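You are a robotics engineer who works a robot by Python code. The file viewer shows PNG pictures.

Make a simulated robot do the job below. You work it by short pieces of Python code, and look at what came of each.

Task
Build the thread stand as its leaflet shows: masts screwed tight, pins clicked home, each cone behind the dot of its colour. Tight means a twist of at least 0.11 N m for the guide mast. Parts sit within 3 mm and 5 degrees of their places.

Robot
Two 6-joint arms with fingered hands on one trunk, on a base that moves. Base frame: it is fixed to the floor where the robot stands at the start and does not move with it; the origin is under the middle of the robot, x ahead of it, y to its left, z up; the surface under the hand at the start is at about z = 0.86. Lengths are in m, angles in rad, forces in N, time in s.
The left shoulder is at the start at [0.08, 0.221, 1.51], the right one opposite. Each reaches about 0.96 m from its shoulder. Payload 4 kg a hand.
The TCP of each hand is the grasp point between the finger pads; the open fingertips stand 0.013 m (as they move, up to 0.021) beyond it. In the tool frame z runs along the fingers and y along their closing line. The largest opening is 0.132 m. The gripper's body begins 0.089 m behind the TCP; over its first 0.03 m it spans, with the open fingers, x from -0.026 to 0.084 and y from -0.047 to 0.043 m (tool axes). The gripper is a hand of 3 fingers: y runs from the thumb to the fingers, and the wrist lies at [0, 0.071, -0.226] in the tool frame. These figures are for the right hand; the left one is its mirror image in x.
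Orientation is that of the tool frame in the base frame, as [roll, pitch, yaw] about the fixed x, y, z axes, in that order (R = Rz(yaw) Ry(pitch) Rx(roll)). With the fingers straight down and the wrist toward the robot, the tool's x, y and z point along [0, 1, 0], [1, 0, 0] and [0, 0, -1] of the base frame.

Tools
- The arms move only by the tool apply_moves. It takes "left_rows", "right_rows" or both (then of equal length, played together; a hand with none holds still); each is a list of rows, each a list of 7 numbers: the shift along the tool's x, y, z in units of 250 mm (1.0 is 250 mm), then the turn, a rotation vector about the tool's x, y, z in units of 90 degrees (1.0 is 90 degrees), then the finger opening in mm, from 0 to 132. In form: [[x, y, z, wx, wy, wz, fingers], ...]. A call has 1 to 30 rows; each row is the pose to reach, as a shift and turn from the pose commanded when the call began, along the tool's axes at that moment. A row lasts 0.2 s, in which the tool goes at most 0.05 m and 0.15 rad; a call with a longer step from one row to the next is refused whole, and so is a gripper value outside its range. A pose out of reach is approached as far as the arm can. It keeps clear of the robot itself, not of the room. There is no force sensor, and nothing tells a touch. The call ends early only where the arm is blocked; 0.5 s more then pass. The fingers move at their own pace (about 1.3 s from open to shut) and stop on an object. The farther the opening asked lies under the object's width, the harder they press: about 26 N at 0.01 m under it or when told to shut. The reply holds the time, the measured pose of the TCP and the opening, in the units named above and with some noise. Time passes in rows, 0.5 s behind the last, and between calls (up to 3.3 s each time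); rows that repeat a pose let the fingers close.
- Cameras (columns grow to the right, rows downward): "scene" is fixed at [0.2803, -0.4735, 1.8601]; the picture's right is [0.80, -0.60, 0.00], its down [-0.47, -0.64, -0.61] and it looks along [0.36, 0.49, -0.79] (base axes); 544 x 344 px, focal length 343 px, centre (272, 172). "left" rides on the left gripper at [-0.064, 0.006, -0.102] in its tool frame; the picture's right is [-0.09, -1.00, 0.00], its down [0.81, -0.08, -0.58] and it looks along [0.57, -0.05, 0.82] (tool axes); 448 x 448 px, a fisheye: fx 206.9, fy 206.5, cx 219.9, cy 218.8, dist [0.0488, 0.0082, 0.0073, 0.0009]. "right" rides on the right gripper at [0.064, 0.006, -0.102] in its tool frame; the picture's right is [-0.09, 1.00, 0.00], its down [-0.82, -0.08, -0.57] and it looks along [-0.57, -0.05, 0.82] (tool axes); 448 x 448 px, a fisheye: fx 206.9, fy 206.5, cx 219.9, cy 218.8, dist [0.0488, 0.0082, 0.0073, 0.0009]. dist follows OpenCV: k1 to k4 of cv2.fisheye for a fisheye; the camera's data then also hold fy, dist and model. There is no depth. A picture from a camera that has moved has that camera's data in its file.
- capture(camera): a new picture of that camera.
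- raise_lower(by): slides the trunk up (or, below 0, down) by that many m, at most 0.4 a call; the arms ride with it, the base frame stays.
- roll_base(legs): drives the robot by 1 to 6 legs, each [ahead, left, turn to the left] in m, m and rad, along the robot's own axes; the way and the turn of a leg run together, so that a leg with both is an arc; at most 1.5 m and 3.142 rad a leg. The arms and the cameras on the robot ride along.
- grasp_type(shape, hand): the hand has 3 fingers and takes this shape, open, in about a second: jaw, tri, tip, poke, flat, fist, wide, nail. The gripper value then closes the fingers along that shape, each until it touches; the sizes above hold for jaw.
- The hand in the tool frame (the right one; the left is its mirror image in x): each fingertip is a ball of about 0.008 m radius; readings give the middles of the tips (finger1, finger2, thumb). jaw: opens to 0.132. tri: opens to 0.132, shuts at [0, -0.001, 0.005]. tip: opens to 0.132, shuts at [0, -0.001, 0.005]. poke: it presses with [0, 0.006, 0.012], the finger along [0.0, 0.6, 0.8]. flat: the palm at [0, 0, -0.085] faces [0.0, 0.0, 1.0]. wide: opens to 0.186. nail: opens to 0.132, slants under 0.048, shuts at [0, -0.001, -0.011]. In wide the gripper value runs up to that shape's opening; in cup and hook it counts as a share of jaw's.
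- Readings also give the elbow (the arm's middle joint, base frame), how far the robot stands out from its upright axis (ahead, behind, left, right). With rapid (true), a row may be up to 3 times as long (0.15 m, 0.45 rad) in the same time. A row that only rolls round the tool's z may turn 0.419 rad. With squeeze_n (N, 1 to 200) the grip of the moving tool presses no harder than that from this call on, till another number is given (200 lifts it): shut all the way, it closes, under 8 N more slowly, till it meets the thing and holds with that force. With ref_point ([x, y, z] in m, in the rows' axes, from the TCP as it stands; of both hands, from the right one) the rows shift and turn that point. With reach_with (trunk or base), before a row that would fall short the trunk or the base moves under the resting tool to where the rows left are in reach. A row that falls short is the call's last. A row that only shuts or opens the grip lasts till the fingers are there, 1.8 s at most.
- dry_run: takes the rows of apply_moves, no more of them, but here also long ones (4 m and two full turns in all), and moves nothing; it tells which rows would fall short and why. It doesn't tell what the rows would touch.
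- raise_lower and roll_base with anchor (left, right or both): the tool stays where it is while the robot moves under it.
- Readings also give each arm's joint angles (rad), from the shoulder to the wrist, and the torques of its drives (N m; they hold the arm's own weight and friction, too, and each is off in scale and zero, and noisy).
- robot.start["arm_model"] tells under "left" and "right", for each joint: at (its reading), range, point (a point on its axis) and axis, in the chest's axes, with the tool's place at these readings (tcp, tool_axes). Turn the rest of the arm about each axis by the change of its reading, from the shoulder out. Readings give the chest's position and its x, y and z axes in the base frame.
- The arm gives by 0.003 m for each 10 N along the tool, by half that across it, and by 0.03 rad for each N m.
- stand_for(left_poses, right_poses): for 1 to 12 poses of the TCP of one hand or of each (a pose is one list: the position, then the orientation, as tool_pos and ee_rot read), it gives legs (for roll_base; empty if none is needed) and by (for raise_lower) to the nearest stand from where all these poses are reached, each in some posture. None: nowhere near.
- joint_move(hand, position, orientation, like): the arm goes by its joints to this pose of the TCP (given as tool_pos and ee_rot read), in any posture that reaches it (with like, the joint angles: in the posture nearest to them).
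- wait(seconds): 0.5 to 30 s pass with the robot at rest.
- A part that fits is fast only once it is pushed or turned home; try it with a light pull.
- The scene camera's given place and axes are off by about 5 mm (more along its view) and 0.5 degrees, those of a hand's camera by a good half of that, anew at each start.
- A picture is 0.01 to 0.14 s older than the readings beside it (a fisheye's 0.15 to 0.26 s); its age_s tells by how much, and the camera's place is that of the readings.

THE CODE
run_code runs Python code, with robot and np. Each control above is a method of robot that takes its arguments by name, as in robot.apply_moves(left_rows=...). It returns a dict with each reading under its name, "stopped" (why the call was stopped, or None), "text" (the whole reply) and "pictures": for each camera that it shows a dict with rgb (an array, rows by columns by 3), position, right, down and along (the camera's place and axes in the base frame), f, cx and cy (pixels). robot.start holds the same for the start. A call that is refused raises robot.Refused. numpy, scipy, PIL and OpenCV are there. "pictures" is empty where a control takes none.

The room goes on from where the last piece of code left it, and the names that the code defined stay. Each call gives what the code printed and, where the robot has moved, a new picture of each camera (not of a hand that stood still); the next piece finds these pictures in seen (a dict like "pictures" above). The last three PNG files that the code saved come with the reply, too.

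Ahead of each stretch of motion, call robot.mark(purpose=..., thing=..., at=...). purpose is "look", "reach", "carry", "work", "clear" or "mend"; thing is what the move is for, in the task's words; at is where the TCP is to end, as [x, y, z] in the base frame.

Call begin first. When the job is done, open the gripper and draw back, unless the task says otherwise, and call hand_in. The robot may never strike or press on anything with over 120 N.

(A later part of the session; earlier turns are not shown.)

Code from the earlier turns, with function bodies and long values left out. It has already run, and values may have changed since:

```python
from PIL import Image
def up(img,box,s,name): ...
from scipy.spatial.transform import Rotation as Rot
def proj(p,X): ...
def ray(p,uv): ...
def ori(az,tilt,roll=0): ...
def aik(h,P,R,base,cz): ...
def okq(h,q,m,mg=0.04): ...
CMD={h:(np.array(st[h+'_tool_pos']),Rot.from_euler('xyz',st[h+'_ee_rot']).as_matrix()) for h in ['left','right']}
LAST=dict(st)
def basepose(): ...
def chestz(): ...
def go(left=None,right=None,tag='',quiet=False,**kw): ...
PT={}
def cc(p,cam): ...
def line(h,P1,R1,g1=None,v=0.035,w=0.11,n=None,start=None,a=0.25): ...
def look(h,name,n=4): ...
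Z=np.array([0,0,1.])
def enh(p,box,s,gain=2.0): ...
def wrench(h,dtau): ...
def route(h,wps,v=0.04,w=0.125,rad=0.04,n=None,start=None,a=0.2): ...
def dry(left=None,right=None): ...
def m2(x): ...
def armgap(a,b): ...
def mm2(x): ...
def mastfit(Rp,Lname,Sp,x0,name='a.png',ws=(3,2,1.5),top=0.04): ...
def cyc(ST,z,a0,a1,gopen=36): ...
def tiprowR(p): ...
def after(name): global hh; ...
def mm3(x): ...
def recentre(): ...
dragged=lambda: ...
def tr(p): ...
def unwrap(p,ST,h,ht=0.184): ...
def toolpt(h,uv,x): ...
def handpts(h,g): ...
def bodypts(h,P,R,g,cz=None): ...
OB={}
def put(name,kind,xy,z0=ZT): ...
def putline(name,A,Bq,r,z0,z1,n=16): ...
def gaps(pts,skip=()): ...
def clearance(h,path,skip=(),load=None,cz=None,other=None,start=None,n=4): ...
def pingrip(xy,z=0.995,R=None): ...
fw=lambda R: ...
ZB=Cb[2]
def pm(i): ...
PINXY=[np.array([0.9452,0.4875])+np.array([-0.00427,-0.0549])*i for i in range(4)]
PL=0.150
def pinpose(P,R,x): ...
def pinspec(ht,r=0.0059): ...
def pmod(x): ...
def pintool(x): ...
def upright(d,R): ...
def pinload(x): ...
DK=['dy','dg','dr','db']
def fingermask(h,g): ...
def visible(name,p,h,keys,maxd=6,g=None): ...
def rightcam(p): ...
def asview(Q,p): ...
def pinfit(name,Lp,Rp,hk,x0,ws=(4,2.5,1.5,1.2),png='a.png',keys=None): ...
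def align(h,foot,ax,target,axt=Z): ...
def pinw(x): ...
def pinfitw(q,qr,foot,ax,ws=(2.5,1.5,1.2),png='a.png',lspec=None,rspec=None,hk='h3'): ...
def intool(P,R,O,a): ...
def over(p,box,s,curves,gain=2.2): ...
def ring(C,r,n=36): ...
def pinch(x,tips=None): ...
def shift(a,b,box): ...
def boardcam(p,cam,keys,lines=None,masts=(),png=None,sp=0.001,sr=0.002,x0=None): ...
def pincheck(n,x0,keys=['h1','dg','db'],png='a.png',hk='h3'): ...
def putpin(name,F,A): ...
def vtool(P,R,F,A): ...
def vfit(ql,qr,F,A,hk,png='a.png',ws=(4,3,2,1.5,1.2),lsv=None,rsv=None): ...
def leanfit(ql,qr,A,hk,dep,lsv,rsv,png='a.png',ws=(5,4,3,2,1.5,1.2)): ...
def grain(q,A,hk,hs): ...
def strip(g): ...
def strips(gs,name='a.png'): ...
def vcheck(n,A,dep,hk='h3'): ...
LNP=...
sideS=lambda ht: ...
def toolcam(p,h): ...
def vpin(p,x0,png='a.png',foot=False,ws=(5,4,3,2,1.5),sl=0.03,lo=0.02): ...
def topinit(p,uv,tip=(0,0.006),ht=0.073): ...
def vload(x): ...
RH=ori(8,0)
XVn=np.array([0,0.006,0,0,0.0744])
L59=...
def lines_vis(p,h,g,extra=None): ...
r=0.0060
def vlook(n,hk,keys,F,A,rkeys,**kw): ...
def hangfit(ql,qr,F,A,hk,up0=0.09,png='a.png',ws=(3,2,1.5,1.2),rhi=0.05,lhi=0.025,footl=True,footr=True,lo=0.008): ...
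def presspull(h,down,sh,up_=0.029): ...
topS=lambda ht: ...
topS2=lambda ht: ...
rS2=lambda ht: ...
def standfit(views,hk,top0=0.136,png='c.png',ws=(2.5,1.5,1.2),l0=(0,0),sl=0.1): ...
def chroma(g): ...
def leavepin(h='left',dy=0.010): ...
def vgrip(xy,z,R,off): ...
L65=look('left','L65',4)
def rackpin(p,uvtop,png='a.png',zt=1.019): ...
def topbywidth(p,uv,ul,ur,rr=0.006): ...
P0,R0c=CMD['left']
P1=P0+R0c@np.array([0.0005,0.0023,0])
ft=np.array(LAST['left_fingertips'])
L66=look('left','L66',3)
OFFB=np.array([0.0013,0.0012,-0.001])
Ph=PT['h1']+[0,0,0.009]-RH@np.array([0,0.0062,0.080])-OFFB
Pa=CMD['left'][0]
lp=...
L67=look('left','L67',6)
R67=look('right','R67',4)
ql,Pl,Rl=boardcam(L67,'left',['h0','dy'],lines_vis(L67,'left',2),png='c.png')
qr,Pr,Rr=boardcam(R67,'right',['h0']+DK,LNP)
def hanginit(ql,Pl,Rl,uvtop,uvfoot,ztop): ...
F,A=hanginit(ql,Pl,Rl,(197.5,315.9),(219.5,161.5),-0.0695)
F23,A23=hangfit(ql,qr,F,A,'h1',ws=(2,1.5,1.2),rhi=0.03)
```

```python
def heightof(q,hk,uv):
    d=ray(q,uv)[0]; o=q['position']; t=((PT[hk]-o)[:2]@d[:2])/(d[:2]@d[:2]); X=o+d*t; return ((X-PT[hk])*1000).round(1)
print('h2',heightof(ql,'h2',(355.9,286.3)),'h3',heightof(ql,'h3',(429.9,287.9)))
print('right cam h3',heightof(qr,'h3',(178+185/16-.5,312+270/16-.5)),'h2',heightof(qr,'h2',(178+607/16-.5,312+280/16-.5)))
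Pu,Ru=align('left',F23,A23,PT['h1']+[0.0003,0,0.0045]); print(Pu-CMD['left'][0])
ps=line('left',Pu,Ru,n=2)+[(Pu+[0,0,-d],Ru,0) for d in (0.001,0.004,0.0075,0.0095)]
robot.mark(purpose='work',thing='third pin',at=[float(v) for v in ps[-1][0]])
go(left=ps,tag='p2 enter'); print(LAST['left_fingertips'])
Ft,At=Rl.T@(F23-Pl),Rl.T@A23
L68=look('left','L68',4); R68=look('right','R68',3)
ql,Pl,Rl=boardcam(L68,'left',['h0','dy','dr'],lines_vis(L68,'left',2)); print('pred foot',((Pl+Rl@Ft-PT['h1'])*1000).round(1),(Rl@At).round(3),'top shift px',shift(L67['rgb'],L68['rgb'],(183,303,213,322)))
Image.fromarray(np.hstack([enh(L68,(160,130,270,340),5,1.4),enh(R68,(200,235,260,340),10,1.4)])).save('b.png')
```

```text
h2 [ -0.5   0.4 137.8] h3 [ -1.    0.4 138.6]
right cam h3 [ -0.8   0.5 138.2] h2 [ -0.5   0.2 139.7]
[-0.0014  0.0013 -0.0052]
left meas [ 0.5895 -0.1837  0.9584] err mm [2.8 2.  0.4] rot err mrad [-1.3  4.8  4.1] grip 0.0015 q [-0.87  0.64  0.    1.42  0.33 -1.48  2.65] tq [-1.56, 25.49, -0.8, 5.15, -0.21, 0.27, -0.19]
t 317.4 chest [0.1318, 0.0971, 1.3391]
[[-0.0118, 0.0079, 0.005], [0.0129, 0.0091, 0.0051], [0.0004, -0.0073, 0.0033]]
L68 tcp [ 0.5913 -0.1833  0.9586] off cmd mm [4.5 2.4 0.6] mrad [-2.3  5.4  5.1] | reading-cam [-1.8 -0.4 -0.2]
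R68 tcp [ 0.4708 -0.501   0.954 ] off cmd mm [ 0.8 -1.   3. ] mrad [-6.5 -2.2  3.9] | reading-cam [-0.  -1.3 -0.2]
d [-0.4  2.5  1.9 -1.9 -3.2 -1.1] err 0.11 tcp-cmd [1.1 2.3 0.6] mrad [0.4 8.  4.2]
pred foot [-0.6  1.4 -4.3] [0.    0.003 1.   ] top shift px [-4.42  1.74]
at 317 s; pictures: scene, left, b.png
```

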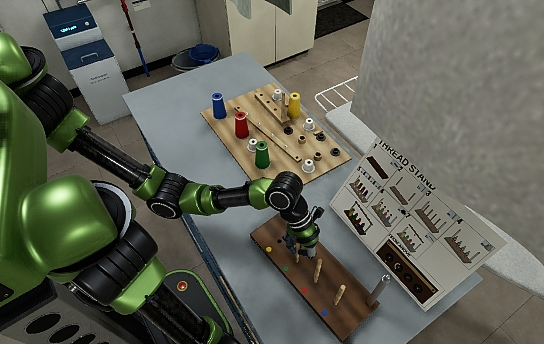

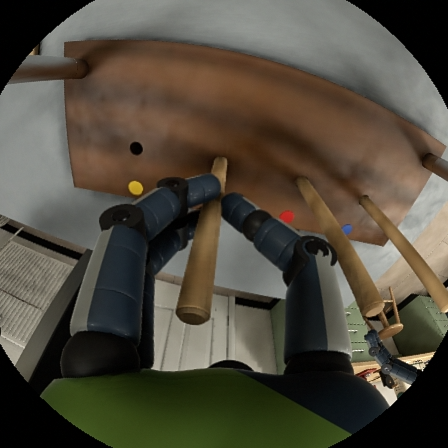

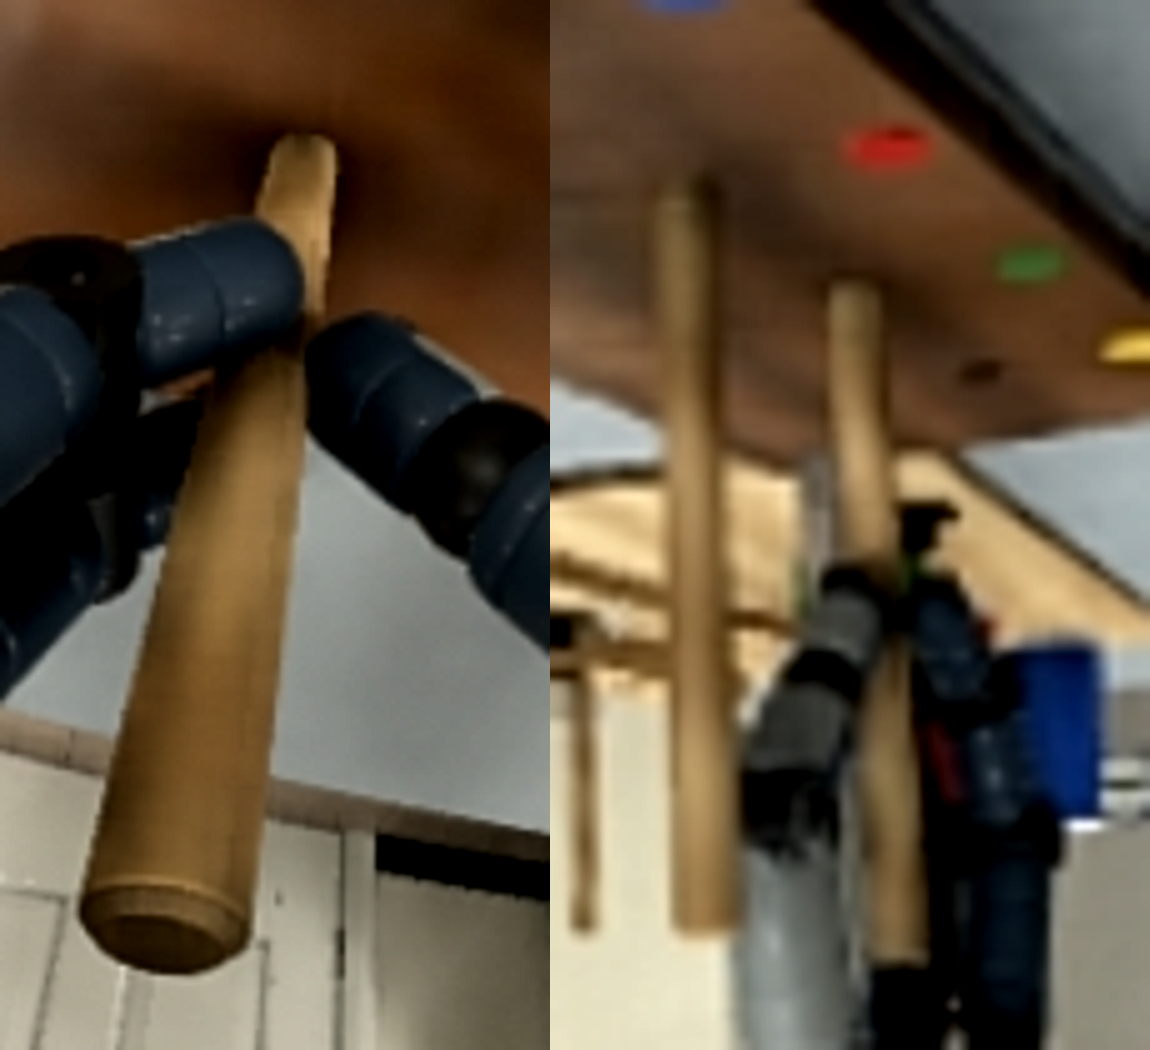

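```python
def presspull(hk,down,sh,zend=0.946):
    P0,R0c=CMD['left']; sh=np.array(sh); o=[]
    n=max(3,int(np.ceil((down-0.016)/0.012)))
    for s in np.arange(1,n+1)/n: o.append((P0+sh*min(1,1.3*s)-Z*(down-0.016)*s,R0c,0))
    o+=[(P0+sh-Z*(down-d),R0c,0) for d in (0.009,0.004,0.0005,0.0)]
    Pn=np.r_[PT[hk][:2],zend]-RH@np.array([-0.0005,0.013,0])-[0.001,0.0015,0]; Pb=o[-1][0]; rv=Rot.from_matrix(RH@R0c.T).as_rotvec(); u=[]
    for sz,sl in ((0.17,0),(0.42,0.4),(0.68,0.85),(0.9,1),(1,1)):
        u.append((np.r_[(Pb+(Pn-Pb)*sl)[:2],Pb[2]+(Pn[2]-Pb[2])*sz],Rot.from_rotvec(rv*sl).as_matrix()@R0c,0))
    return o,u
TQ0=np.array(LAST['left_joint torques'])
pr_,pu_=presspull('h1',0.051,CMD['left'][1]@np.array([0,-0.0045,0])*[1,1,0])
clearance('left',pr_+pu_,n=3)
robot.mark(purpose='work',thing='third pin',at=[float(v) for v in pr_[-1][0]])
go(left=pr_,tag='p2 press'); print(LAST['left_fingertips'],wrench('left',np.array(LAST['left_joint torques'])-TQ0)[0].round(1))
L69=look('left','L69',2); ql,Pl,Rl=boardcam(L69,'left',['h0','dy'],lines_vis(L69,'left',2)); print(Pl)
robot.mark(purpose='work',thing='third pin',at=[float(v) for v in pu_[-1][0]])
go(left=pu_,tag='p2 pull'); print(LAST['left_fingertips'],wrench('left',np.array(LAST['left_joint torques'])-TQ0)[0].round(1))
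L70=look('left','L70',4); R70=look('right','R70',4)
ql,Pl,Rl=boardcam(L70,'left',['h0','dy'],lines_vis(L70,'left',2)); qr,Pr,Rr=boardcam(R70,'right',['h0']+DK,LNP)
Image.fromarray(np.hstack([enh(L70,(150,130,270,360),4,1.4),enh(R70,(200,235,260,350),8,1.4)])).save('b.png')
pullS=lambda ht:topS(ht)[2:]+[('s',0.085,r,ht-0.004,r,1,14),('s',0.085,r,ht-0.004,r,-1,14)]
x=standfit([(ql,pullS),(qr,lambda ht:[('s',0.006,r,0.04,r,1,8),('s',0.006,r,0.04,r,-1,8)])],'h1',0.138,ws=(5,4,3,2,1.5),l0=(0,0.0))
a=np.r_[x[:2],1]; a/=np.linalg.norm(a); vtool(Pl,Rl,PT['h1']+a*(x[2]-PL),a)
```

```text
left gaps mm [('p1', 11, 5), ('board', 11, 6), ('table', 33, 6)]
left meas [ 0.5908 -0.1877  0.912 ] err mm [3.4 2.4 5. ] rot err mrad [-1.1  2.8  4.1] grip 0.0006 q [-0.88  0.61  0.    1.32  0.33 -1.36  2.62] tq [-0.82, 16.71, -0.97, 3.27, -0.31, -0.1, -0.23]
t 319.1 chest [0.1292, 0.0974, 1.3404]
[[-0.0121, 0.0052, 0.0022], [0.0118, 0.0062, 0.0037], [-0.0003, -0.0053, 0.002]] [-1.4  3.8 -7.8 -0.7 -0.2 -0.1]
L69 tcp [ 0.5902 -0.1892  0.9113] off cmd mm [2.8 0.9 4.2] mrad [-0.1  3.   3.4] | reading-cam [0.6 1.5 0.7]
d [-0.1  2.8 -0.8 -1.6 -0.5 -1.5] err 0.08 tcp-cmd [0.9 0.5 6.6] mrad [0.7 4.7 4.4]
[ 0.5882 -0.1896  0.9136]
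left meas [ 0.5907 -0.1918  0.9456] err mm [ 1.8  2.2 -0.4] rot err mrad [4.5 0.6 3. ] grip 0.0 q [-0.87  0.63  0.    1.39  0.35 -1.41  2.64] tq [-1.2, 29.52, -1.0, 7.62, 0.0, 0.49, -0.23]
t 320.5 chest [0.1304, 0.0963, 1.3396]
[[-0.0124, 0.0066, 0.0044], [0.0118, 0.0062, 0.0037], [-0.0003, -0.0053, 0.002]] [ 0.1  0.9  6.7 -0.   0.1 -0.1]
L70 tcp [ 0.5935 -0.1922  0.9439] off cmd mm [ 4.6  1.8 -2.1] mrad [2.7 0.7 3.6] | reading-cam [-2.8  0.4  1.7]
R70 tcp [ 0.471  -0.5012  0.954 ] off cmd mm [ 1.  -1.2  3. ] mrad [-6.3 -2.1  4. ] | reading-cam [-0.1 -1.3 -0.2]
d [-0.5  2.2  3.  -1.7 -0.8 -1.3] err 0.11 tcp-cmd [ 0.9  1.6 -3.1] mrad [3.7 2.7 4.2]
d [ 0.3 -1.1 -1.1 -0.8  1.  -0.5] err 0.1 tcp-cmd [ 0.  -2.3  2.7] mrad [-5.5 -2.3  5.1]
h1 lean mrad [ -5.8 -11.6] height 137.39 sd [1.97 0.25 0.11] 0.21
at tips x,y mm [-0.3 12.3] top [  0.5  11.8 -77.2] foot [-0.9 12.8 72.8]
at 320 s; pictures: scene, left, b.png, c.png
```

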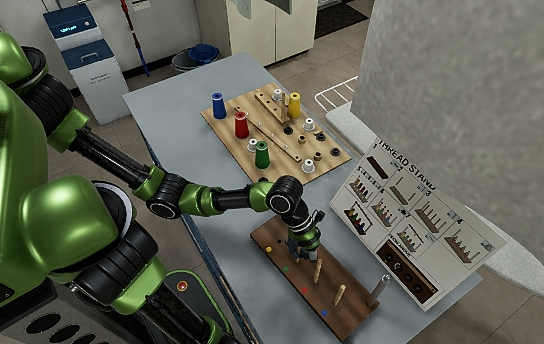

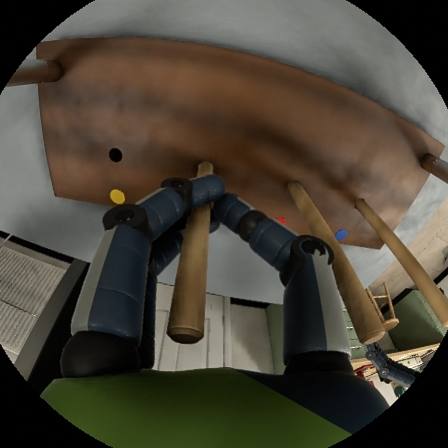

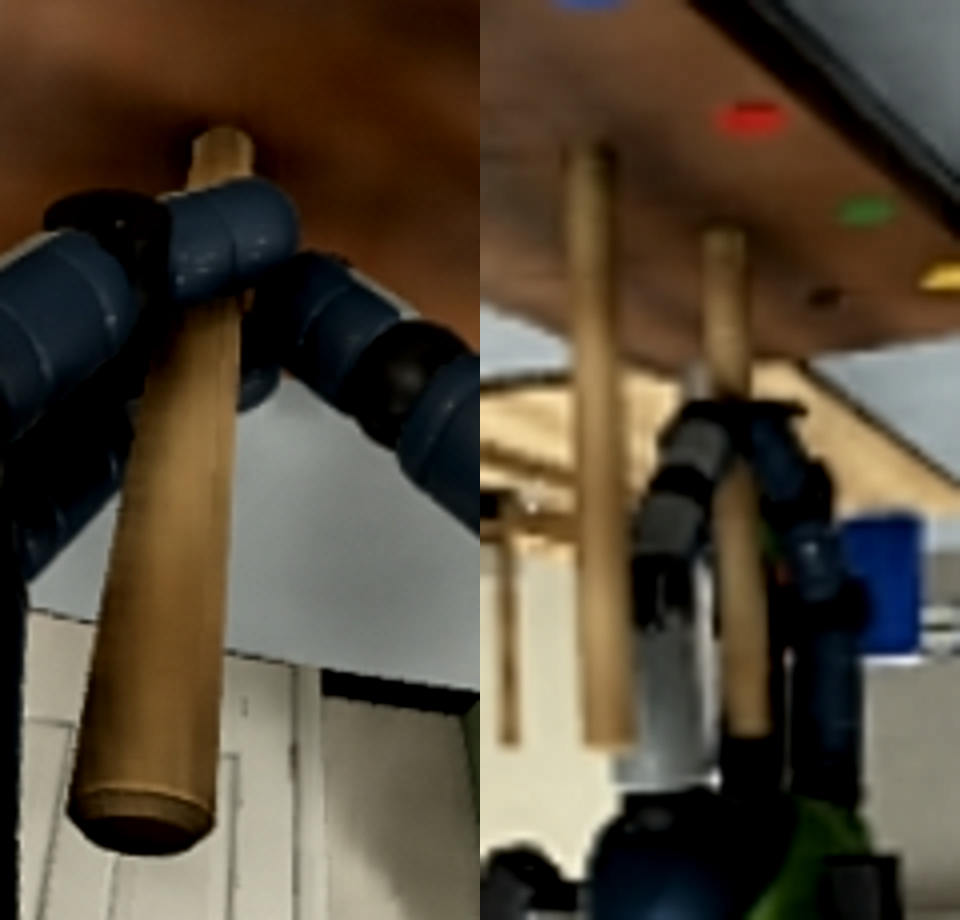

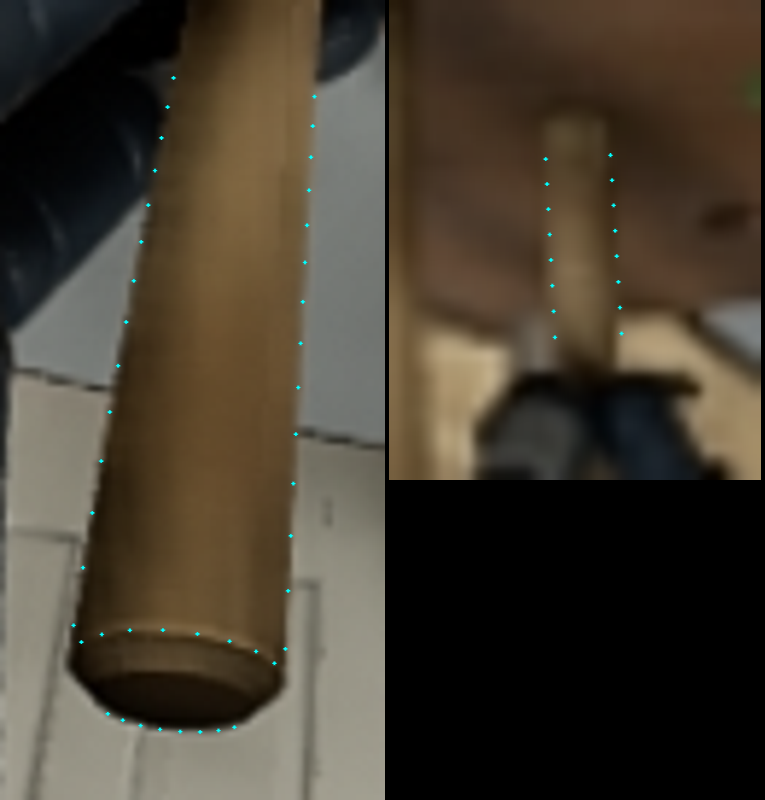

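```python
for k,hk in (('p0','h3'),('p1','h2'),('p2','h1')): put(k,'pin',PT[hk],ZB-0.012)
for az in (25,30,35,40,45):
    for zt in (0.950,0.965):
        Rk=ori(az,0); Pp=vgrip(PINXY[3],zt,Rk,np.zeros(3)); qq,m,e=aik('left',Pp,Rk,basepose(),chestz())
        print(az,zt,okq('left',qq,m),round(m,3),qq[[3,6]].round(2),end=' ')
        clearance('left',[(Pp,Rk,34)],start=(Pp+[0,0,0.05],Rk,34),skip=['p3'],n=3)
q=cc(L66,'left'); print(PT['yellow'], proj(q,[np.r_[PT['yellow'][:2],0.974]]), proj(cc(L65,'left'),[np.r_[PT['yellow'][:2],0.974]]))
```

```text
25 0.95 True 0.004 [0.43 1.84] left gaps mm [('yellow', 21, 0), ('rack', 47, 0), ('capB', 60, 0)]
25 0.965 True 0.008 [0.5  1.88] left gaps mm [('yellow', 22, 0), ('rack', 62, 0), ('capB', 73, 0)]
30 0.95 True 0.009 [0.53 1.95] left gaps mm [('yellow', 18, 0), ('rack', 47, 0), ('capB', 61, 0)]
30 0.965 True 0.013 [0.59 1.98] left gaps mm [('yellow', 19, 0), ('rack', 62, 0), ('capB', 74, 0)]
35 0.95 True 0.014 [0.61 2.05] left gaps mm [('yellow', 15, 0), ('rack', 47, 0), ('capB', 63, 0)]
35 0.965 True 0.018 [0.66 2.07] left gaps mm [('yellow', 17, 0), ('rack', 62, 0), ('capB', 76, 0)]
40 0.95 True 0.019 [0.67 2.14] left gaps mm [('yellow', 12, 0), ('rack', 47, 0), ('capB', 64, 0)]
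40 0.965 True 0.022 [0.71 2.17] left gaps mm [('yellow', 13, 0), ('rack', 62, 0), ('seatC', 76, 0)]
45 0.95 True 0.023 [0.72 2.24] left gaps mm [('yellow', 8, 0), ('rack', 47, 0), ('capB', 65, 0)]
45 0.965 True 0.027 [0.76 2.26] left gaps mm [('yellow', 10, 0), ('rack', 62, 0), ('seatC', 77, 0)]
[0.9898 0.3213 0.9743] [[302.719  287.0486]] [[300.5939 287.9476]]
at 320 s; pictures: none, as the robot has not moved
```

```python
RK=ori(34,0); Pg=vgrip(PINXY[3],0.950,RK,np.array([0.001,0.002,-0.0025]))
l0,Pc=leavepin()
l0+=[(Pc+[-0.003,0,0.044],RH,38),(Pc+[-0.012,0.001,0.076],RH,38)]
lp=route('left',[(Pc+[-0.025,0.01,0.105],RH,38),((0.565,0.0,1.06),ori(15,0),38),((0.68,0.13,1.085),ori(26,0),36),((0.86,0.27,1.085),RK,34),(Pg+[0,0,0.125],RK,34),(Pg,RK,34)],v=0.043,w=0.135,rad=0.03,start=l0[-1],n=23,a=0.2)
gap=clearance('left',l0[2:]+lp,start=l0[1],n=6)
if gap>0.005 and dry(l0+lp):
    robot.mark(purpose='clear',thing='third pin',at=[float(v) for v in l0[-1][0]])
    go(left=l0,tag='release p2',quiet=True)
    robot.mark(purpose='reach',thing='fourth pin',at=[float(v) for v in Pg])
    go(left=lp,tag='to p3')
    L71=look('left','L71',4); R71=look('right','R71',6)
    q=cc(L71,'left'); print(proj(q,[np.r_[PINXY[3][:2],1.019],np.r_[PINXY[3][:2],0.89]]).round(1).tolist())
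    Image.fromarray(np.hstack([enh(L71,(180,290,230,340),13,2.0),enh(L71,(190,145,240,195),13,1.4)])).save('a.png')
    up(R71['rgb'],(170,225,270,345),7,'b.png')
```

```text
left gaps mm [('p3', 7, 25), ('p2', 8, 0), ('p1', 9, 0), ('yellow', 18, 25), ('mast1', 33, 10), ('rack', 50, 25)]
left rows 28 bad 0 max step [0.0421 0.0461]
['every row is in reach']
left meas [0.9357 0.3173 0.9508] err mm [ 1.2  1.1 -1.7] rot err mrad [1.3 4.5 3.2] grip 0.0346 q [ 0.09  1.04  0.    0.62  0.61 -1.33  2.04] tq [-1.19, 33.51, -0.92, 7.37, 0.2, 0.24, -0.27]
t 327.2 chest [0.131, 0.0998, 1.3401]
L71 tcp [0.9368 0.3171 0.95  ] off cmd mm [ 2.3  0.8 -2.5] mrad [1.7 3.1 4.7] | reading-cam [-1.1  0.2  0.8]
R71 tcp [ 0.471 -0.501  0.954] off cmd mm [ 1. -1.  3.] mrad [-6.5 -2.1  4. ] | reading-cam [-0.1 -1.3 -0.3]
[[199.3, 318.4], [212.2, 170.1]]
at 327 s; pictures: scene, left, a.png, b.png
```

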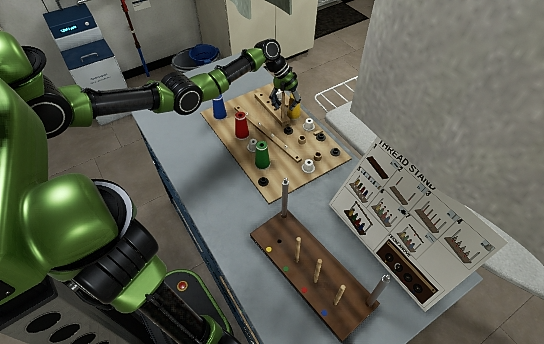

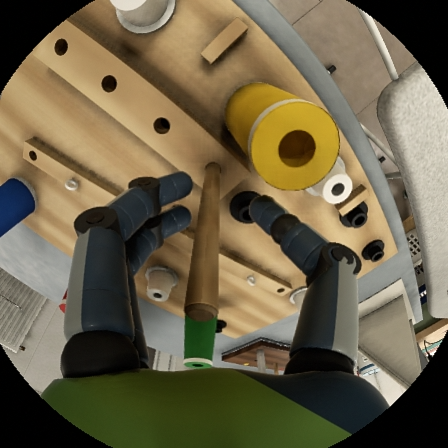

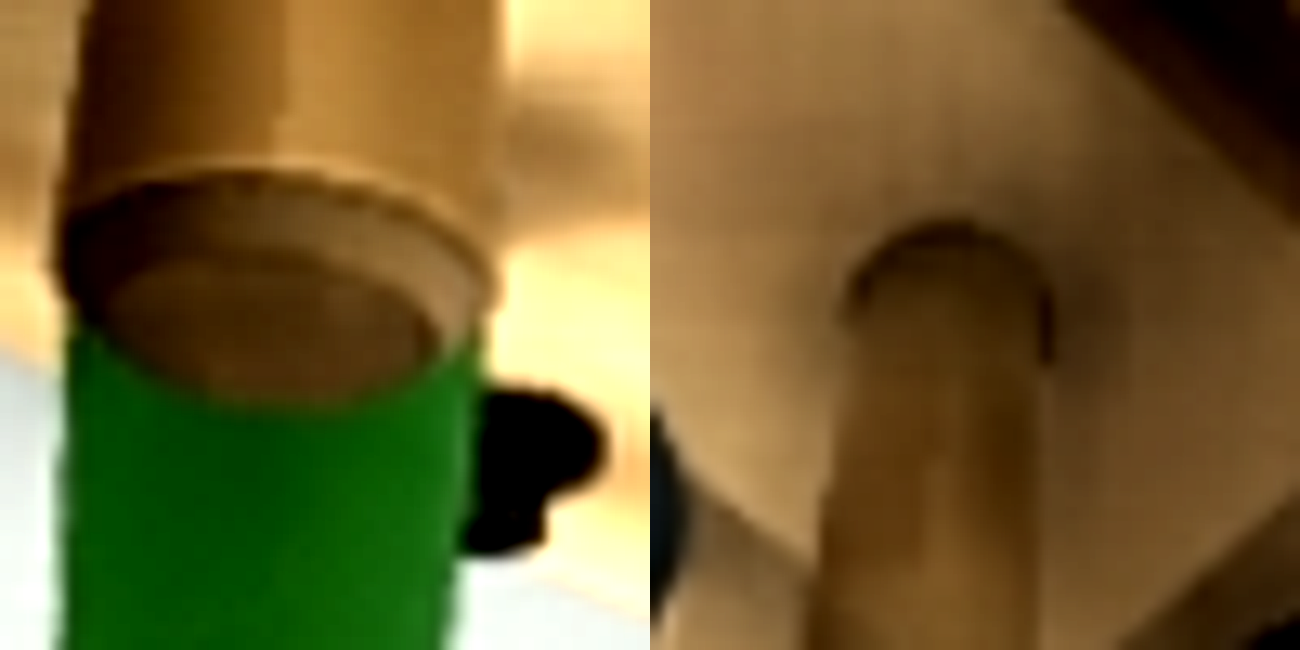

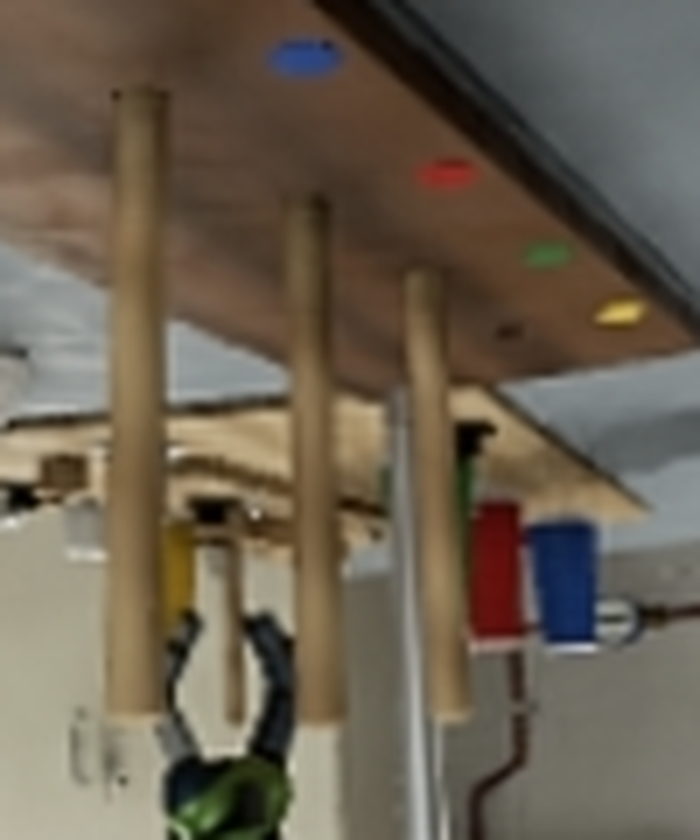

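```python
T=topbywidth(L71,(200.5,314.9),(183.8,309.5),(217.6,312)); qt=toolcam(L71,'left'); d=ray(qt,(212.4,169.1))[0]; Hh=qt['position']+d*((0.0615-qt['position'][2])/d[2]); print(T*1000,Hh*1000)
c=(T+Hh)/2; sh=np.array([np.clip(Hh[0],-0.002,0.002),np.clip(c[1]-0.006,-0.003,0.003),0]); print(sh)
P0,R0c=CMD['left']; P1=P0+R0c@sh
robot.mark(purpose='reach',thing='fourth pin',at=[float(v) for v in P1])
go(left=[(P1,R0c,18),(P1,R0c,0)],tag='grip p3',squeeze_n=4); print(LAST['left_fingertips'])
L72=look('left','L72',3); up(L72['rgb'],(150,130,290,340),4,'a.png')
OB.pop('p3',None)
RH=ori(4,0); Ph=PT['h0']+[0,0,0.009]-RH@np.array([0,0.002,0.080])-np.array([0.002,0.001,-0.001])
Pa=CMD['left'][0]
lp=[(Pa+[0,0,d],R0c,0) for d in (0.003,0.011,0.024)]
lp+=route('left',[(Pa+[0,0,0.065],R0c,0),((0.86,0.27,1.085),ori(30,0),0),((0.68,0.125,1.08),ori(20,0),0),((0.567,0.02,1.05),ori(8,0),0),((0.566,-0.06,1.015),RH,0),(Ph+[0,0,0.008],RH,0)],v=0.043,w=0.13,rad=0.03,start=lp[2],n=19,a=0.18)+[(Ph+[0,0,0.002],RH,0),(Ph,RH,0)]
print(clearance('left',lp,load=vload(XVn),skip=('rack','table'),n=5), dry(lp))
```

```text
[  2.0982   7.089  -66.7507] [-0.0071  6.8772 61.5   ]
[-0.     0.001  0.   ]
left meas [0.9347 0.3188 0.9521] err mm [ 0.8  1.7 -0.4] rot err mrad [1.3 4.5 3.2] grip 0.001 q [ 0.09  1.04  0.    0.64  0.61 -1.34  2.04] tq [-0.99, 33.26, -0.81, 6.97, 0.2, 0.15, -0.21]
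t 330.0 chest [0.1309, 0.0998, 1.34]
[[-0.0123, 0.0071, 0.0051], [0.0125, 0.0067, 0.0063], [0.001, -0.0096, 0.0046]]
L72 tcp [0.9354 0.3181 0.9497] off cmd mm [ 1.5  1.  -2.8] mrad [2.4 3.5 4.4] | reading-cam [-0.7  0.7  2.4]
left gaps mm [('board', 10, 23), ('mast1', 11, 19), ('yellow', 17, 0), ('p2', 22, 22), ('green', 27, 11)]
13 [0.664 0.11  1.076] [-0.32  0.56  0.    1.98  0.6  -1.99  2.62] 0.263 elb [0.43 0.25 1.04] BAD
14 [0.634 0.083 1.068] [-0.4   0.52  0.    2.03  0.59 -1.99  2.64] 0.277 elb [0.41 0.24 1.03] BAD
left rows 24 bad 2 max step [0.0416 0.0554]
['every row is in reach']
0.009904196707048235 True
at 330 s; pictures: scene, left, a.png
```

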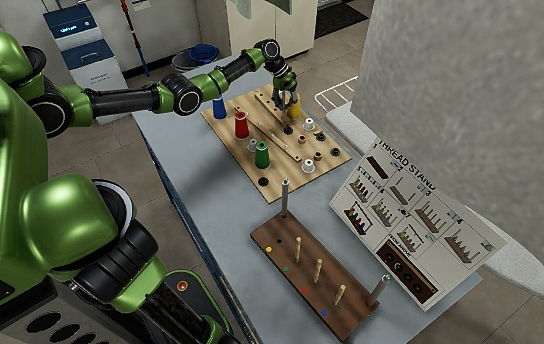

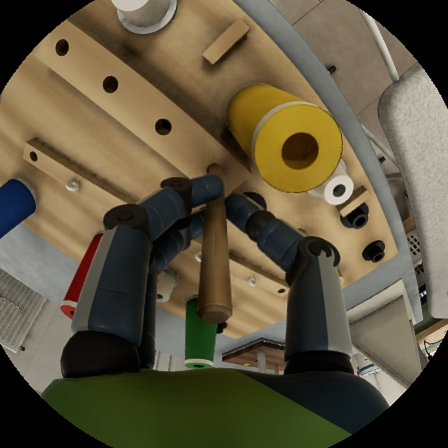

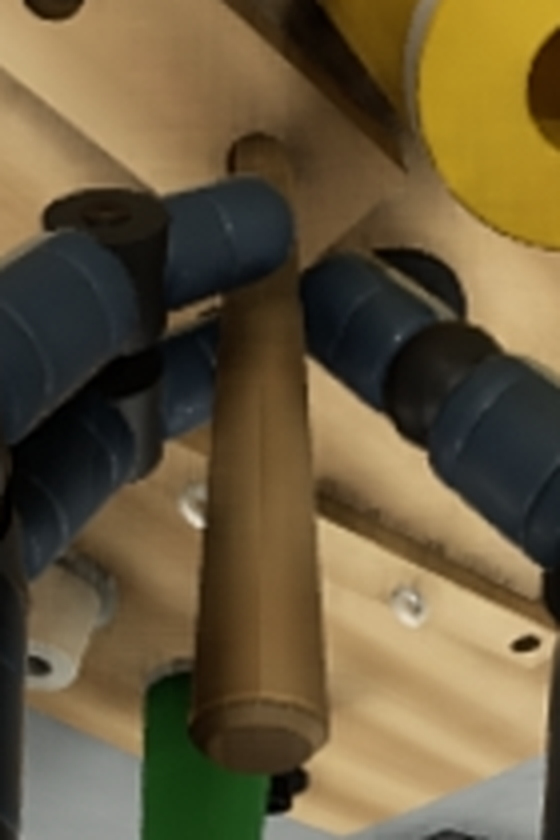

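```python
lp=lp[:3]+route('left',[(Pa+[0,0,0.065],R0c,0),((0.86,0.27,1.085),ori(30,0),0),((0.68,0.125,1.08),ori(20,8),0),((0.555,0.02,1.055),ori(8,6),0),((0.556,-0.085,1.02),RH,0),(Ph+[0,0,0.008],RH,0)],v=0.043,w=0.13,rad=0.03,start=lp[2],n=20,a=0.18)+[(Ph+[0,0,0.002],RH,0),(Ph,RH,0)]
gap=clearance('left',lp,load=vload(XVn),skip=('rack','table','board'),n=5)
if gap>0.014 and dry(lp):
    robot.mark(purpose='carry',thing='fourth pin',at=[float(v) for v in Ph])
    go(left=lp,tag='carry p3'); print(LAST['left_fingertips'])
    L73=look('left','L73',6); R73=look('right','R73',4)
    ql,Pl,Rl=boardcam(L73,'left',['dg'],lines_vis(L73,'left',2),png='c.png'); qr,Pr,Rr=boardcam(R73,'right',DK,LNP)
    Image.fromarray(np.hstack([enh(L73,(160,130,270,340),5,1.4),enh(R73,(215,245,275,340),11,1.4)[:1045].repeat(1,0)[[*range(1045),*[1044]*5]]])).save('b.png')
```

```text
left gaps mm [('yellow', 17, 0), ('p2', 22, 23), ('mast1', 23, 21), ('green', 28, 11), ('capB', 37, 0)]
left rows 25 bad 0 max step [0.041  0.0527]
['every row is in reach']
left meas [ 0.5852 -0.0997  0.9737] err mm [1.2 2.7 1. ] rot err mrad [3.6 0.3 1.8] grip 0.0006 q [-0.75  0.49  0.    1.72  0.45 -1.65  2.56] tq [-1.65, 22.9, -1.31, 6.66, -0.08, 0.43, -0.28]
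t 335.3 chest [0.1303, 0.0977, 1.3406]
[[-0.0123, 0.0071, 0.0051], [0.0119, 0.0067, 0.0049], [0.001, -0.0096, 0.0046]]
L73 tcp [ 0.5857 -0.0997  0.9715] off cmd mm [ 1.7  2.6 -1.3] mrad [2.2 1.5 0.1] | reading-cam [-0.5  0.   2.2]
R73 tcp [ 0.4707 -0.501   0.954 ] off cmd mm [ 0.7 -1.   3. ] mrad [-6.4 -2.2  3.9] | reading-cam [-0.  -1.3 -0.2]
d [ 0.4  2.5 -0.4 -1.6  1.  -2.2] err 0.11 tcp-cmd [-0.1  1.8  0.6] mrad [2.4 3.2 2.5]
d [ 0.2 -1.  -1.1 -0.3  0.6 -0.8] err 0.09 tcp-cmd [-0.2 -2.2  2.8] mrad [-6.2 -2.7  4.8]
at 335 s; pictures: scene, left, c.png, b.png
```

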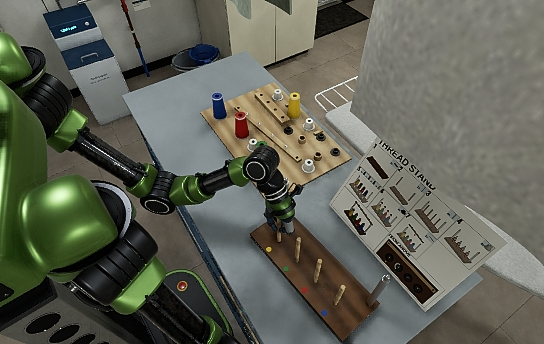

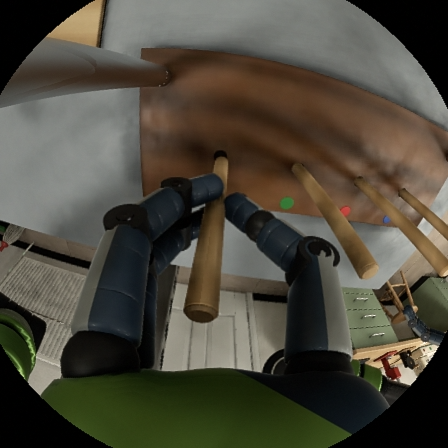

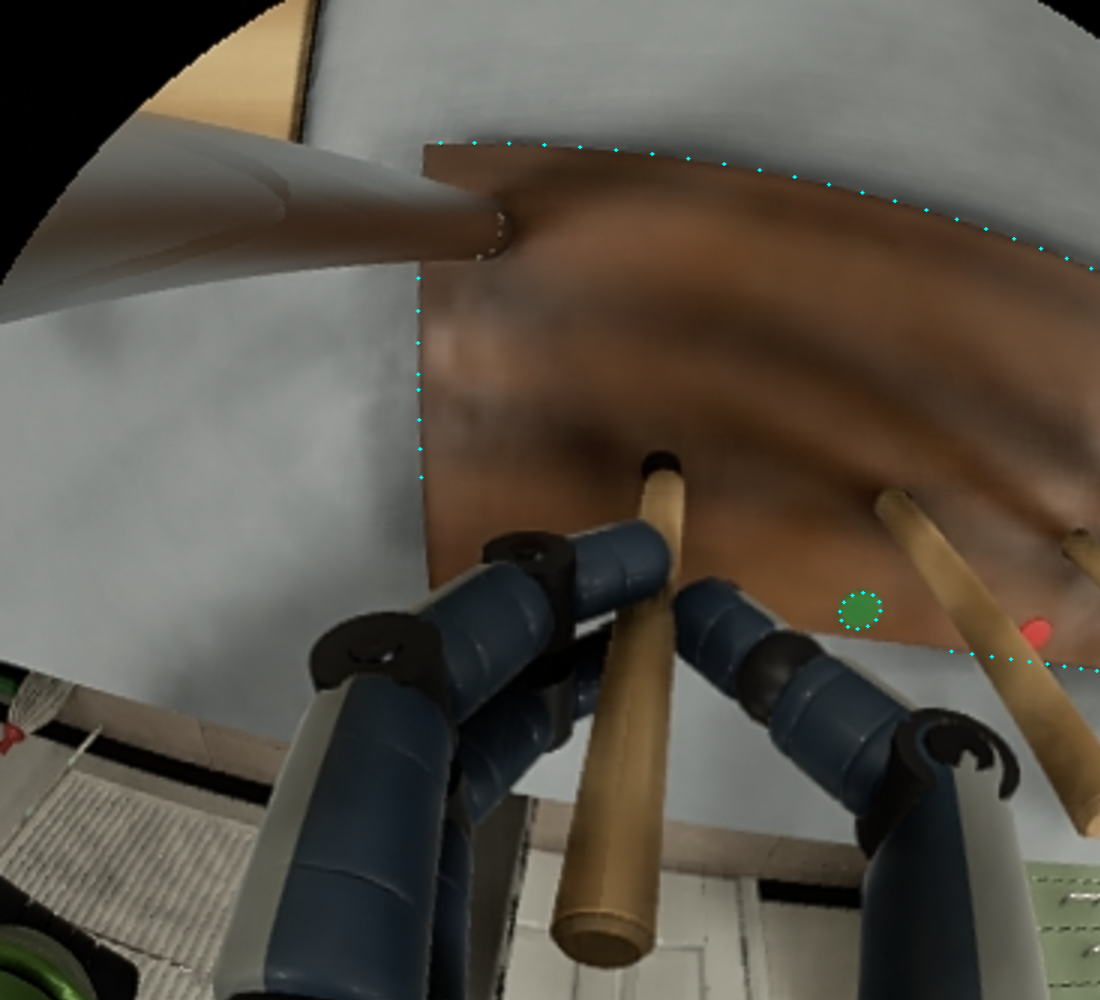

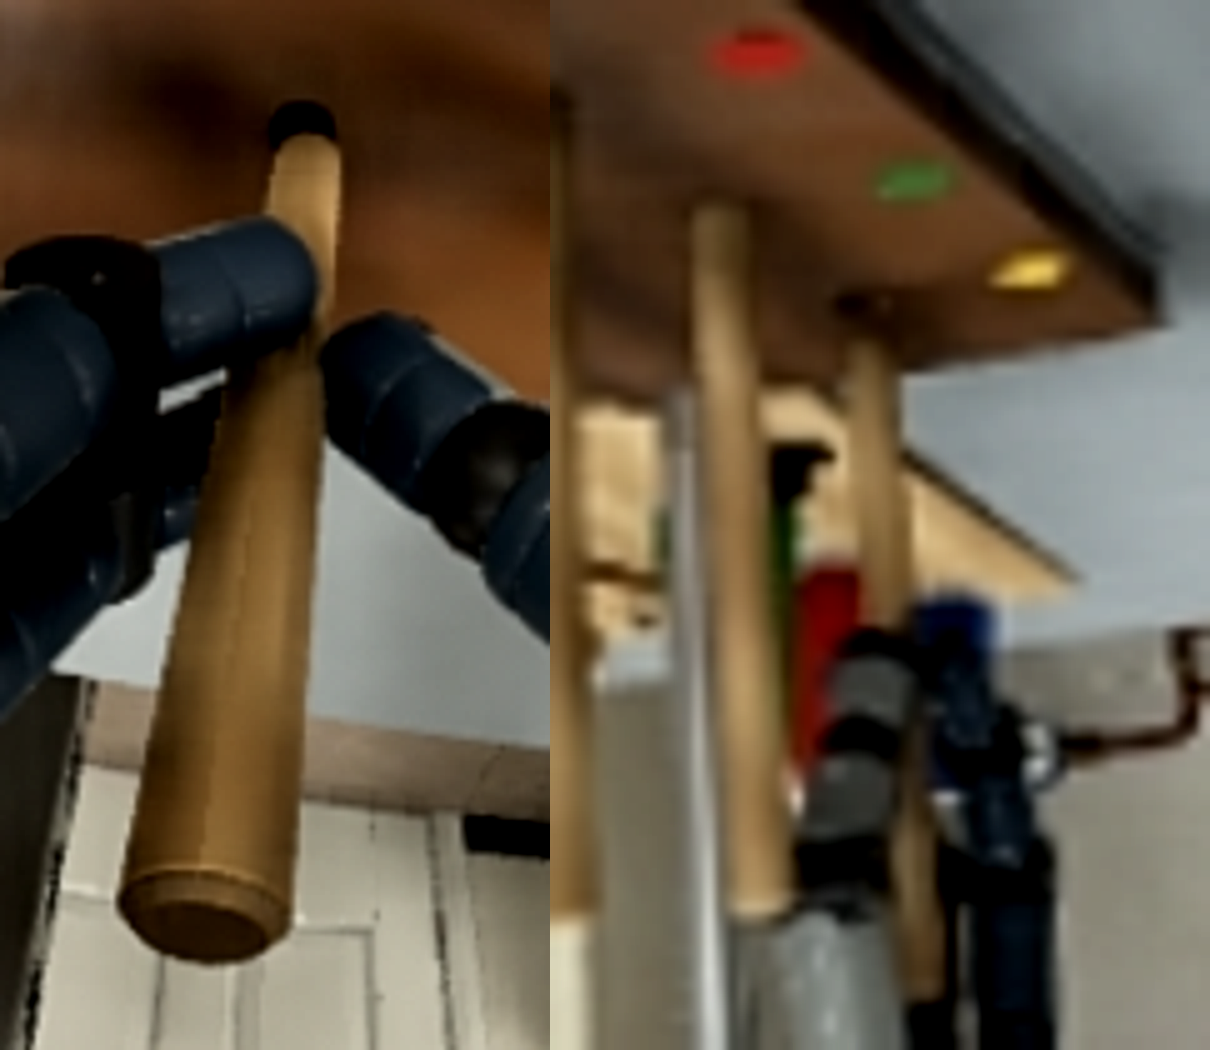

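```python
F,A=hanginit(ql,Pl,Rl,(160+207/5-.5,130+930/5-.5),(160+308/5-.5,130+165/5-.5),-0.0695); print((F-PT['h0'])*1000,A)
F24,A24=hangfit(ql,qr,F,A,'h0',ws=(2,1.5,1.2),rhi=0.02,footr=False); c=vtool(Pl,Rl,F24,A24)
cv=[(ring(PT['h0'],0.0066),(0,255,255)),(ring(F24+[0,0,0.0015],0.006),(255,0,0))]
Image.fromarray(over(ql,(206,142,236,172),22,cv)).save('b.png')
Pu,Ru=align('left',F24,A24,PT['h0']+[0,0,0.0045]); print(Pu-CMD['left'][0])
clearance('left',[(Pu-[0,0,0.06]+Ru@np.array([0,-0.005,0]),Ru,0)],start=(Pu,Ru,0),n=3)
```

```text
[-2.3864 -1.5621 10.32  ] [0.0184 0.0487 0.9986]
foot-hole [-1.85 -1.65  9.76] axis [-0.0011  0.0511  0.9987] sd [0.11 0.08 0.15 1.88 0.66] err 0.17
at tips x,y mm [-0.3  3.4] top [ -0.3   7.3 -68.9] foot [-0.4 -0.7 80.8]
[ 0.0019 -0.0024 -0.0054]
left gaps mm [('p2', 10, 0), ('mast1', 11, 0), ('board', 11, 0)]
at 335 s; pictures: a.png, b.png
```

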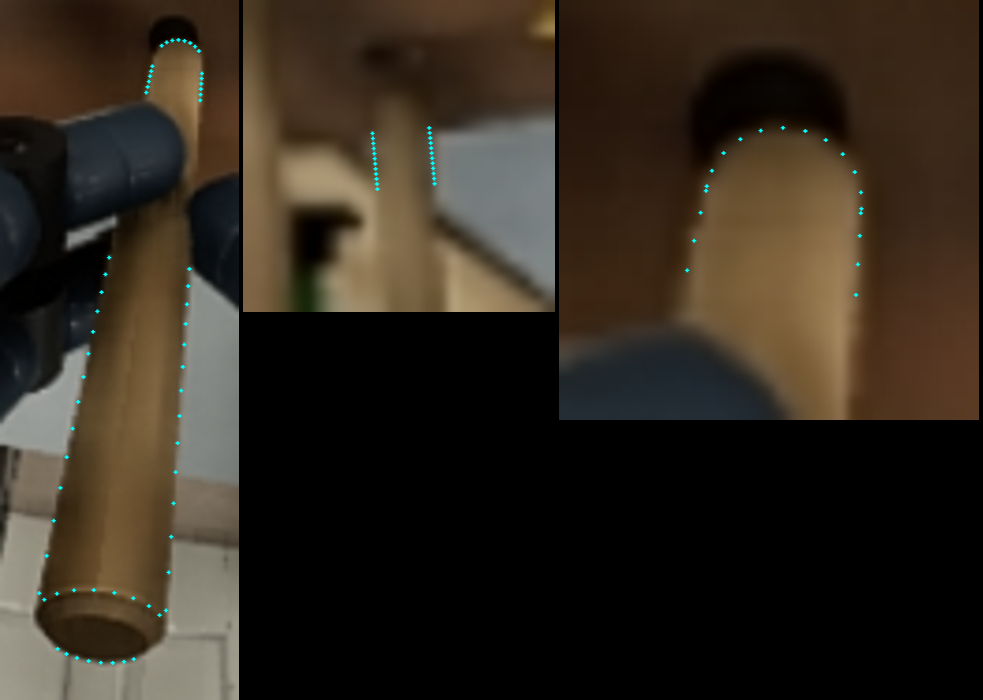

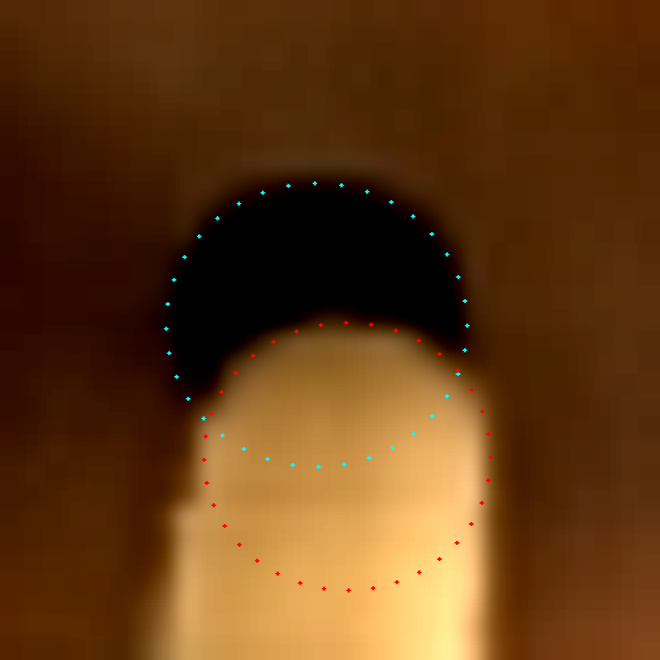

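```python
ps=line('left',Pu,Ru,n=2)+[(Pu+[0,0,-d],Ru,0) for d in (0.001,0.004,0.0075,0.0095)]
robot.mark(purpose='work',thing='fourth pin',at=[float(v) for v in ps[-1][0]])
go(left=ps,tag='p3 enter'); print(LAST['left_fingertips'])
Ft,At=Rl.T@(F24-Pl),Rl.T@A24
L74=look('left','L74',4); R74=look('right','R74',3)
ql,Pl,Rl=boardcam(L74,'left',['dg'],lines_vis(L74,'left',2)); print('pred foot',((Pl+Rl@Ft-PT['h0'])*1000).round(1),(Rl@At).round(3),'top shift px',shift(L73['rgb'],L74['rgb'],(186,303,216,322)))
Image.fromarray(np.hstack([enh(L74,(160,130,270,340),5,1.4),enh(R74,(215,240,275,345),10,1.4)])).save('b.png')
```

```text
left meas [ 0.587  -0.1012  0.9595] err mm [1.1 3.6 1.7] rot err mrad [-4.6  1.1  2.8] grip 0.0007 q [-0.77  0.5   0.    1.66  0.42 -1.64  2.55] tq [-1.22, 20.68, -0.78, 4.9, -0.18, 0.21, -0.31]
t 336.9 chest [0.13, 0.0977, 1.3406]
[[-0.0123, 0.0071, 0.0051], [0.0119, 0.0067, 0.0049], [0.0003, -0.0104, 0.0034]]
L74 tcp [ 0.5881 -0.1034  0.9574] off cmd mm [ 2.2  1.5 -0.4] mrad [-4.9 -0.3  2.1] | reading-cam [-1.1  2.2  2.1]
R74 tcp [ 0.4707 -0.501   0.9541] off cmd mm [ 0.7 -1.   3.1] mrad [-6.5 -2.4  3.9] | reading-cam [-0.1 -1.3 -0.3]
d [-0.4  2.2  0.4 -1.3 -1.4 -1.8] err 0.11 tcp-cmd [-0.1  1.7  0.6] mrad [-2.9  1.4  2.8]
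pred foot [ 0.2 -0.6 -5.1] [-0.002  0.005  1.   ] top shift px [0.11 1.38]
at 337 s; pictures: scene, left, b.png
```

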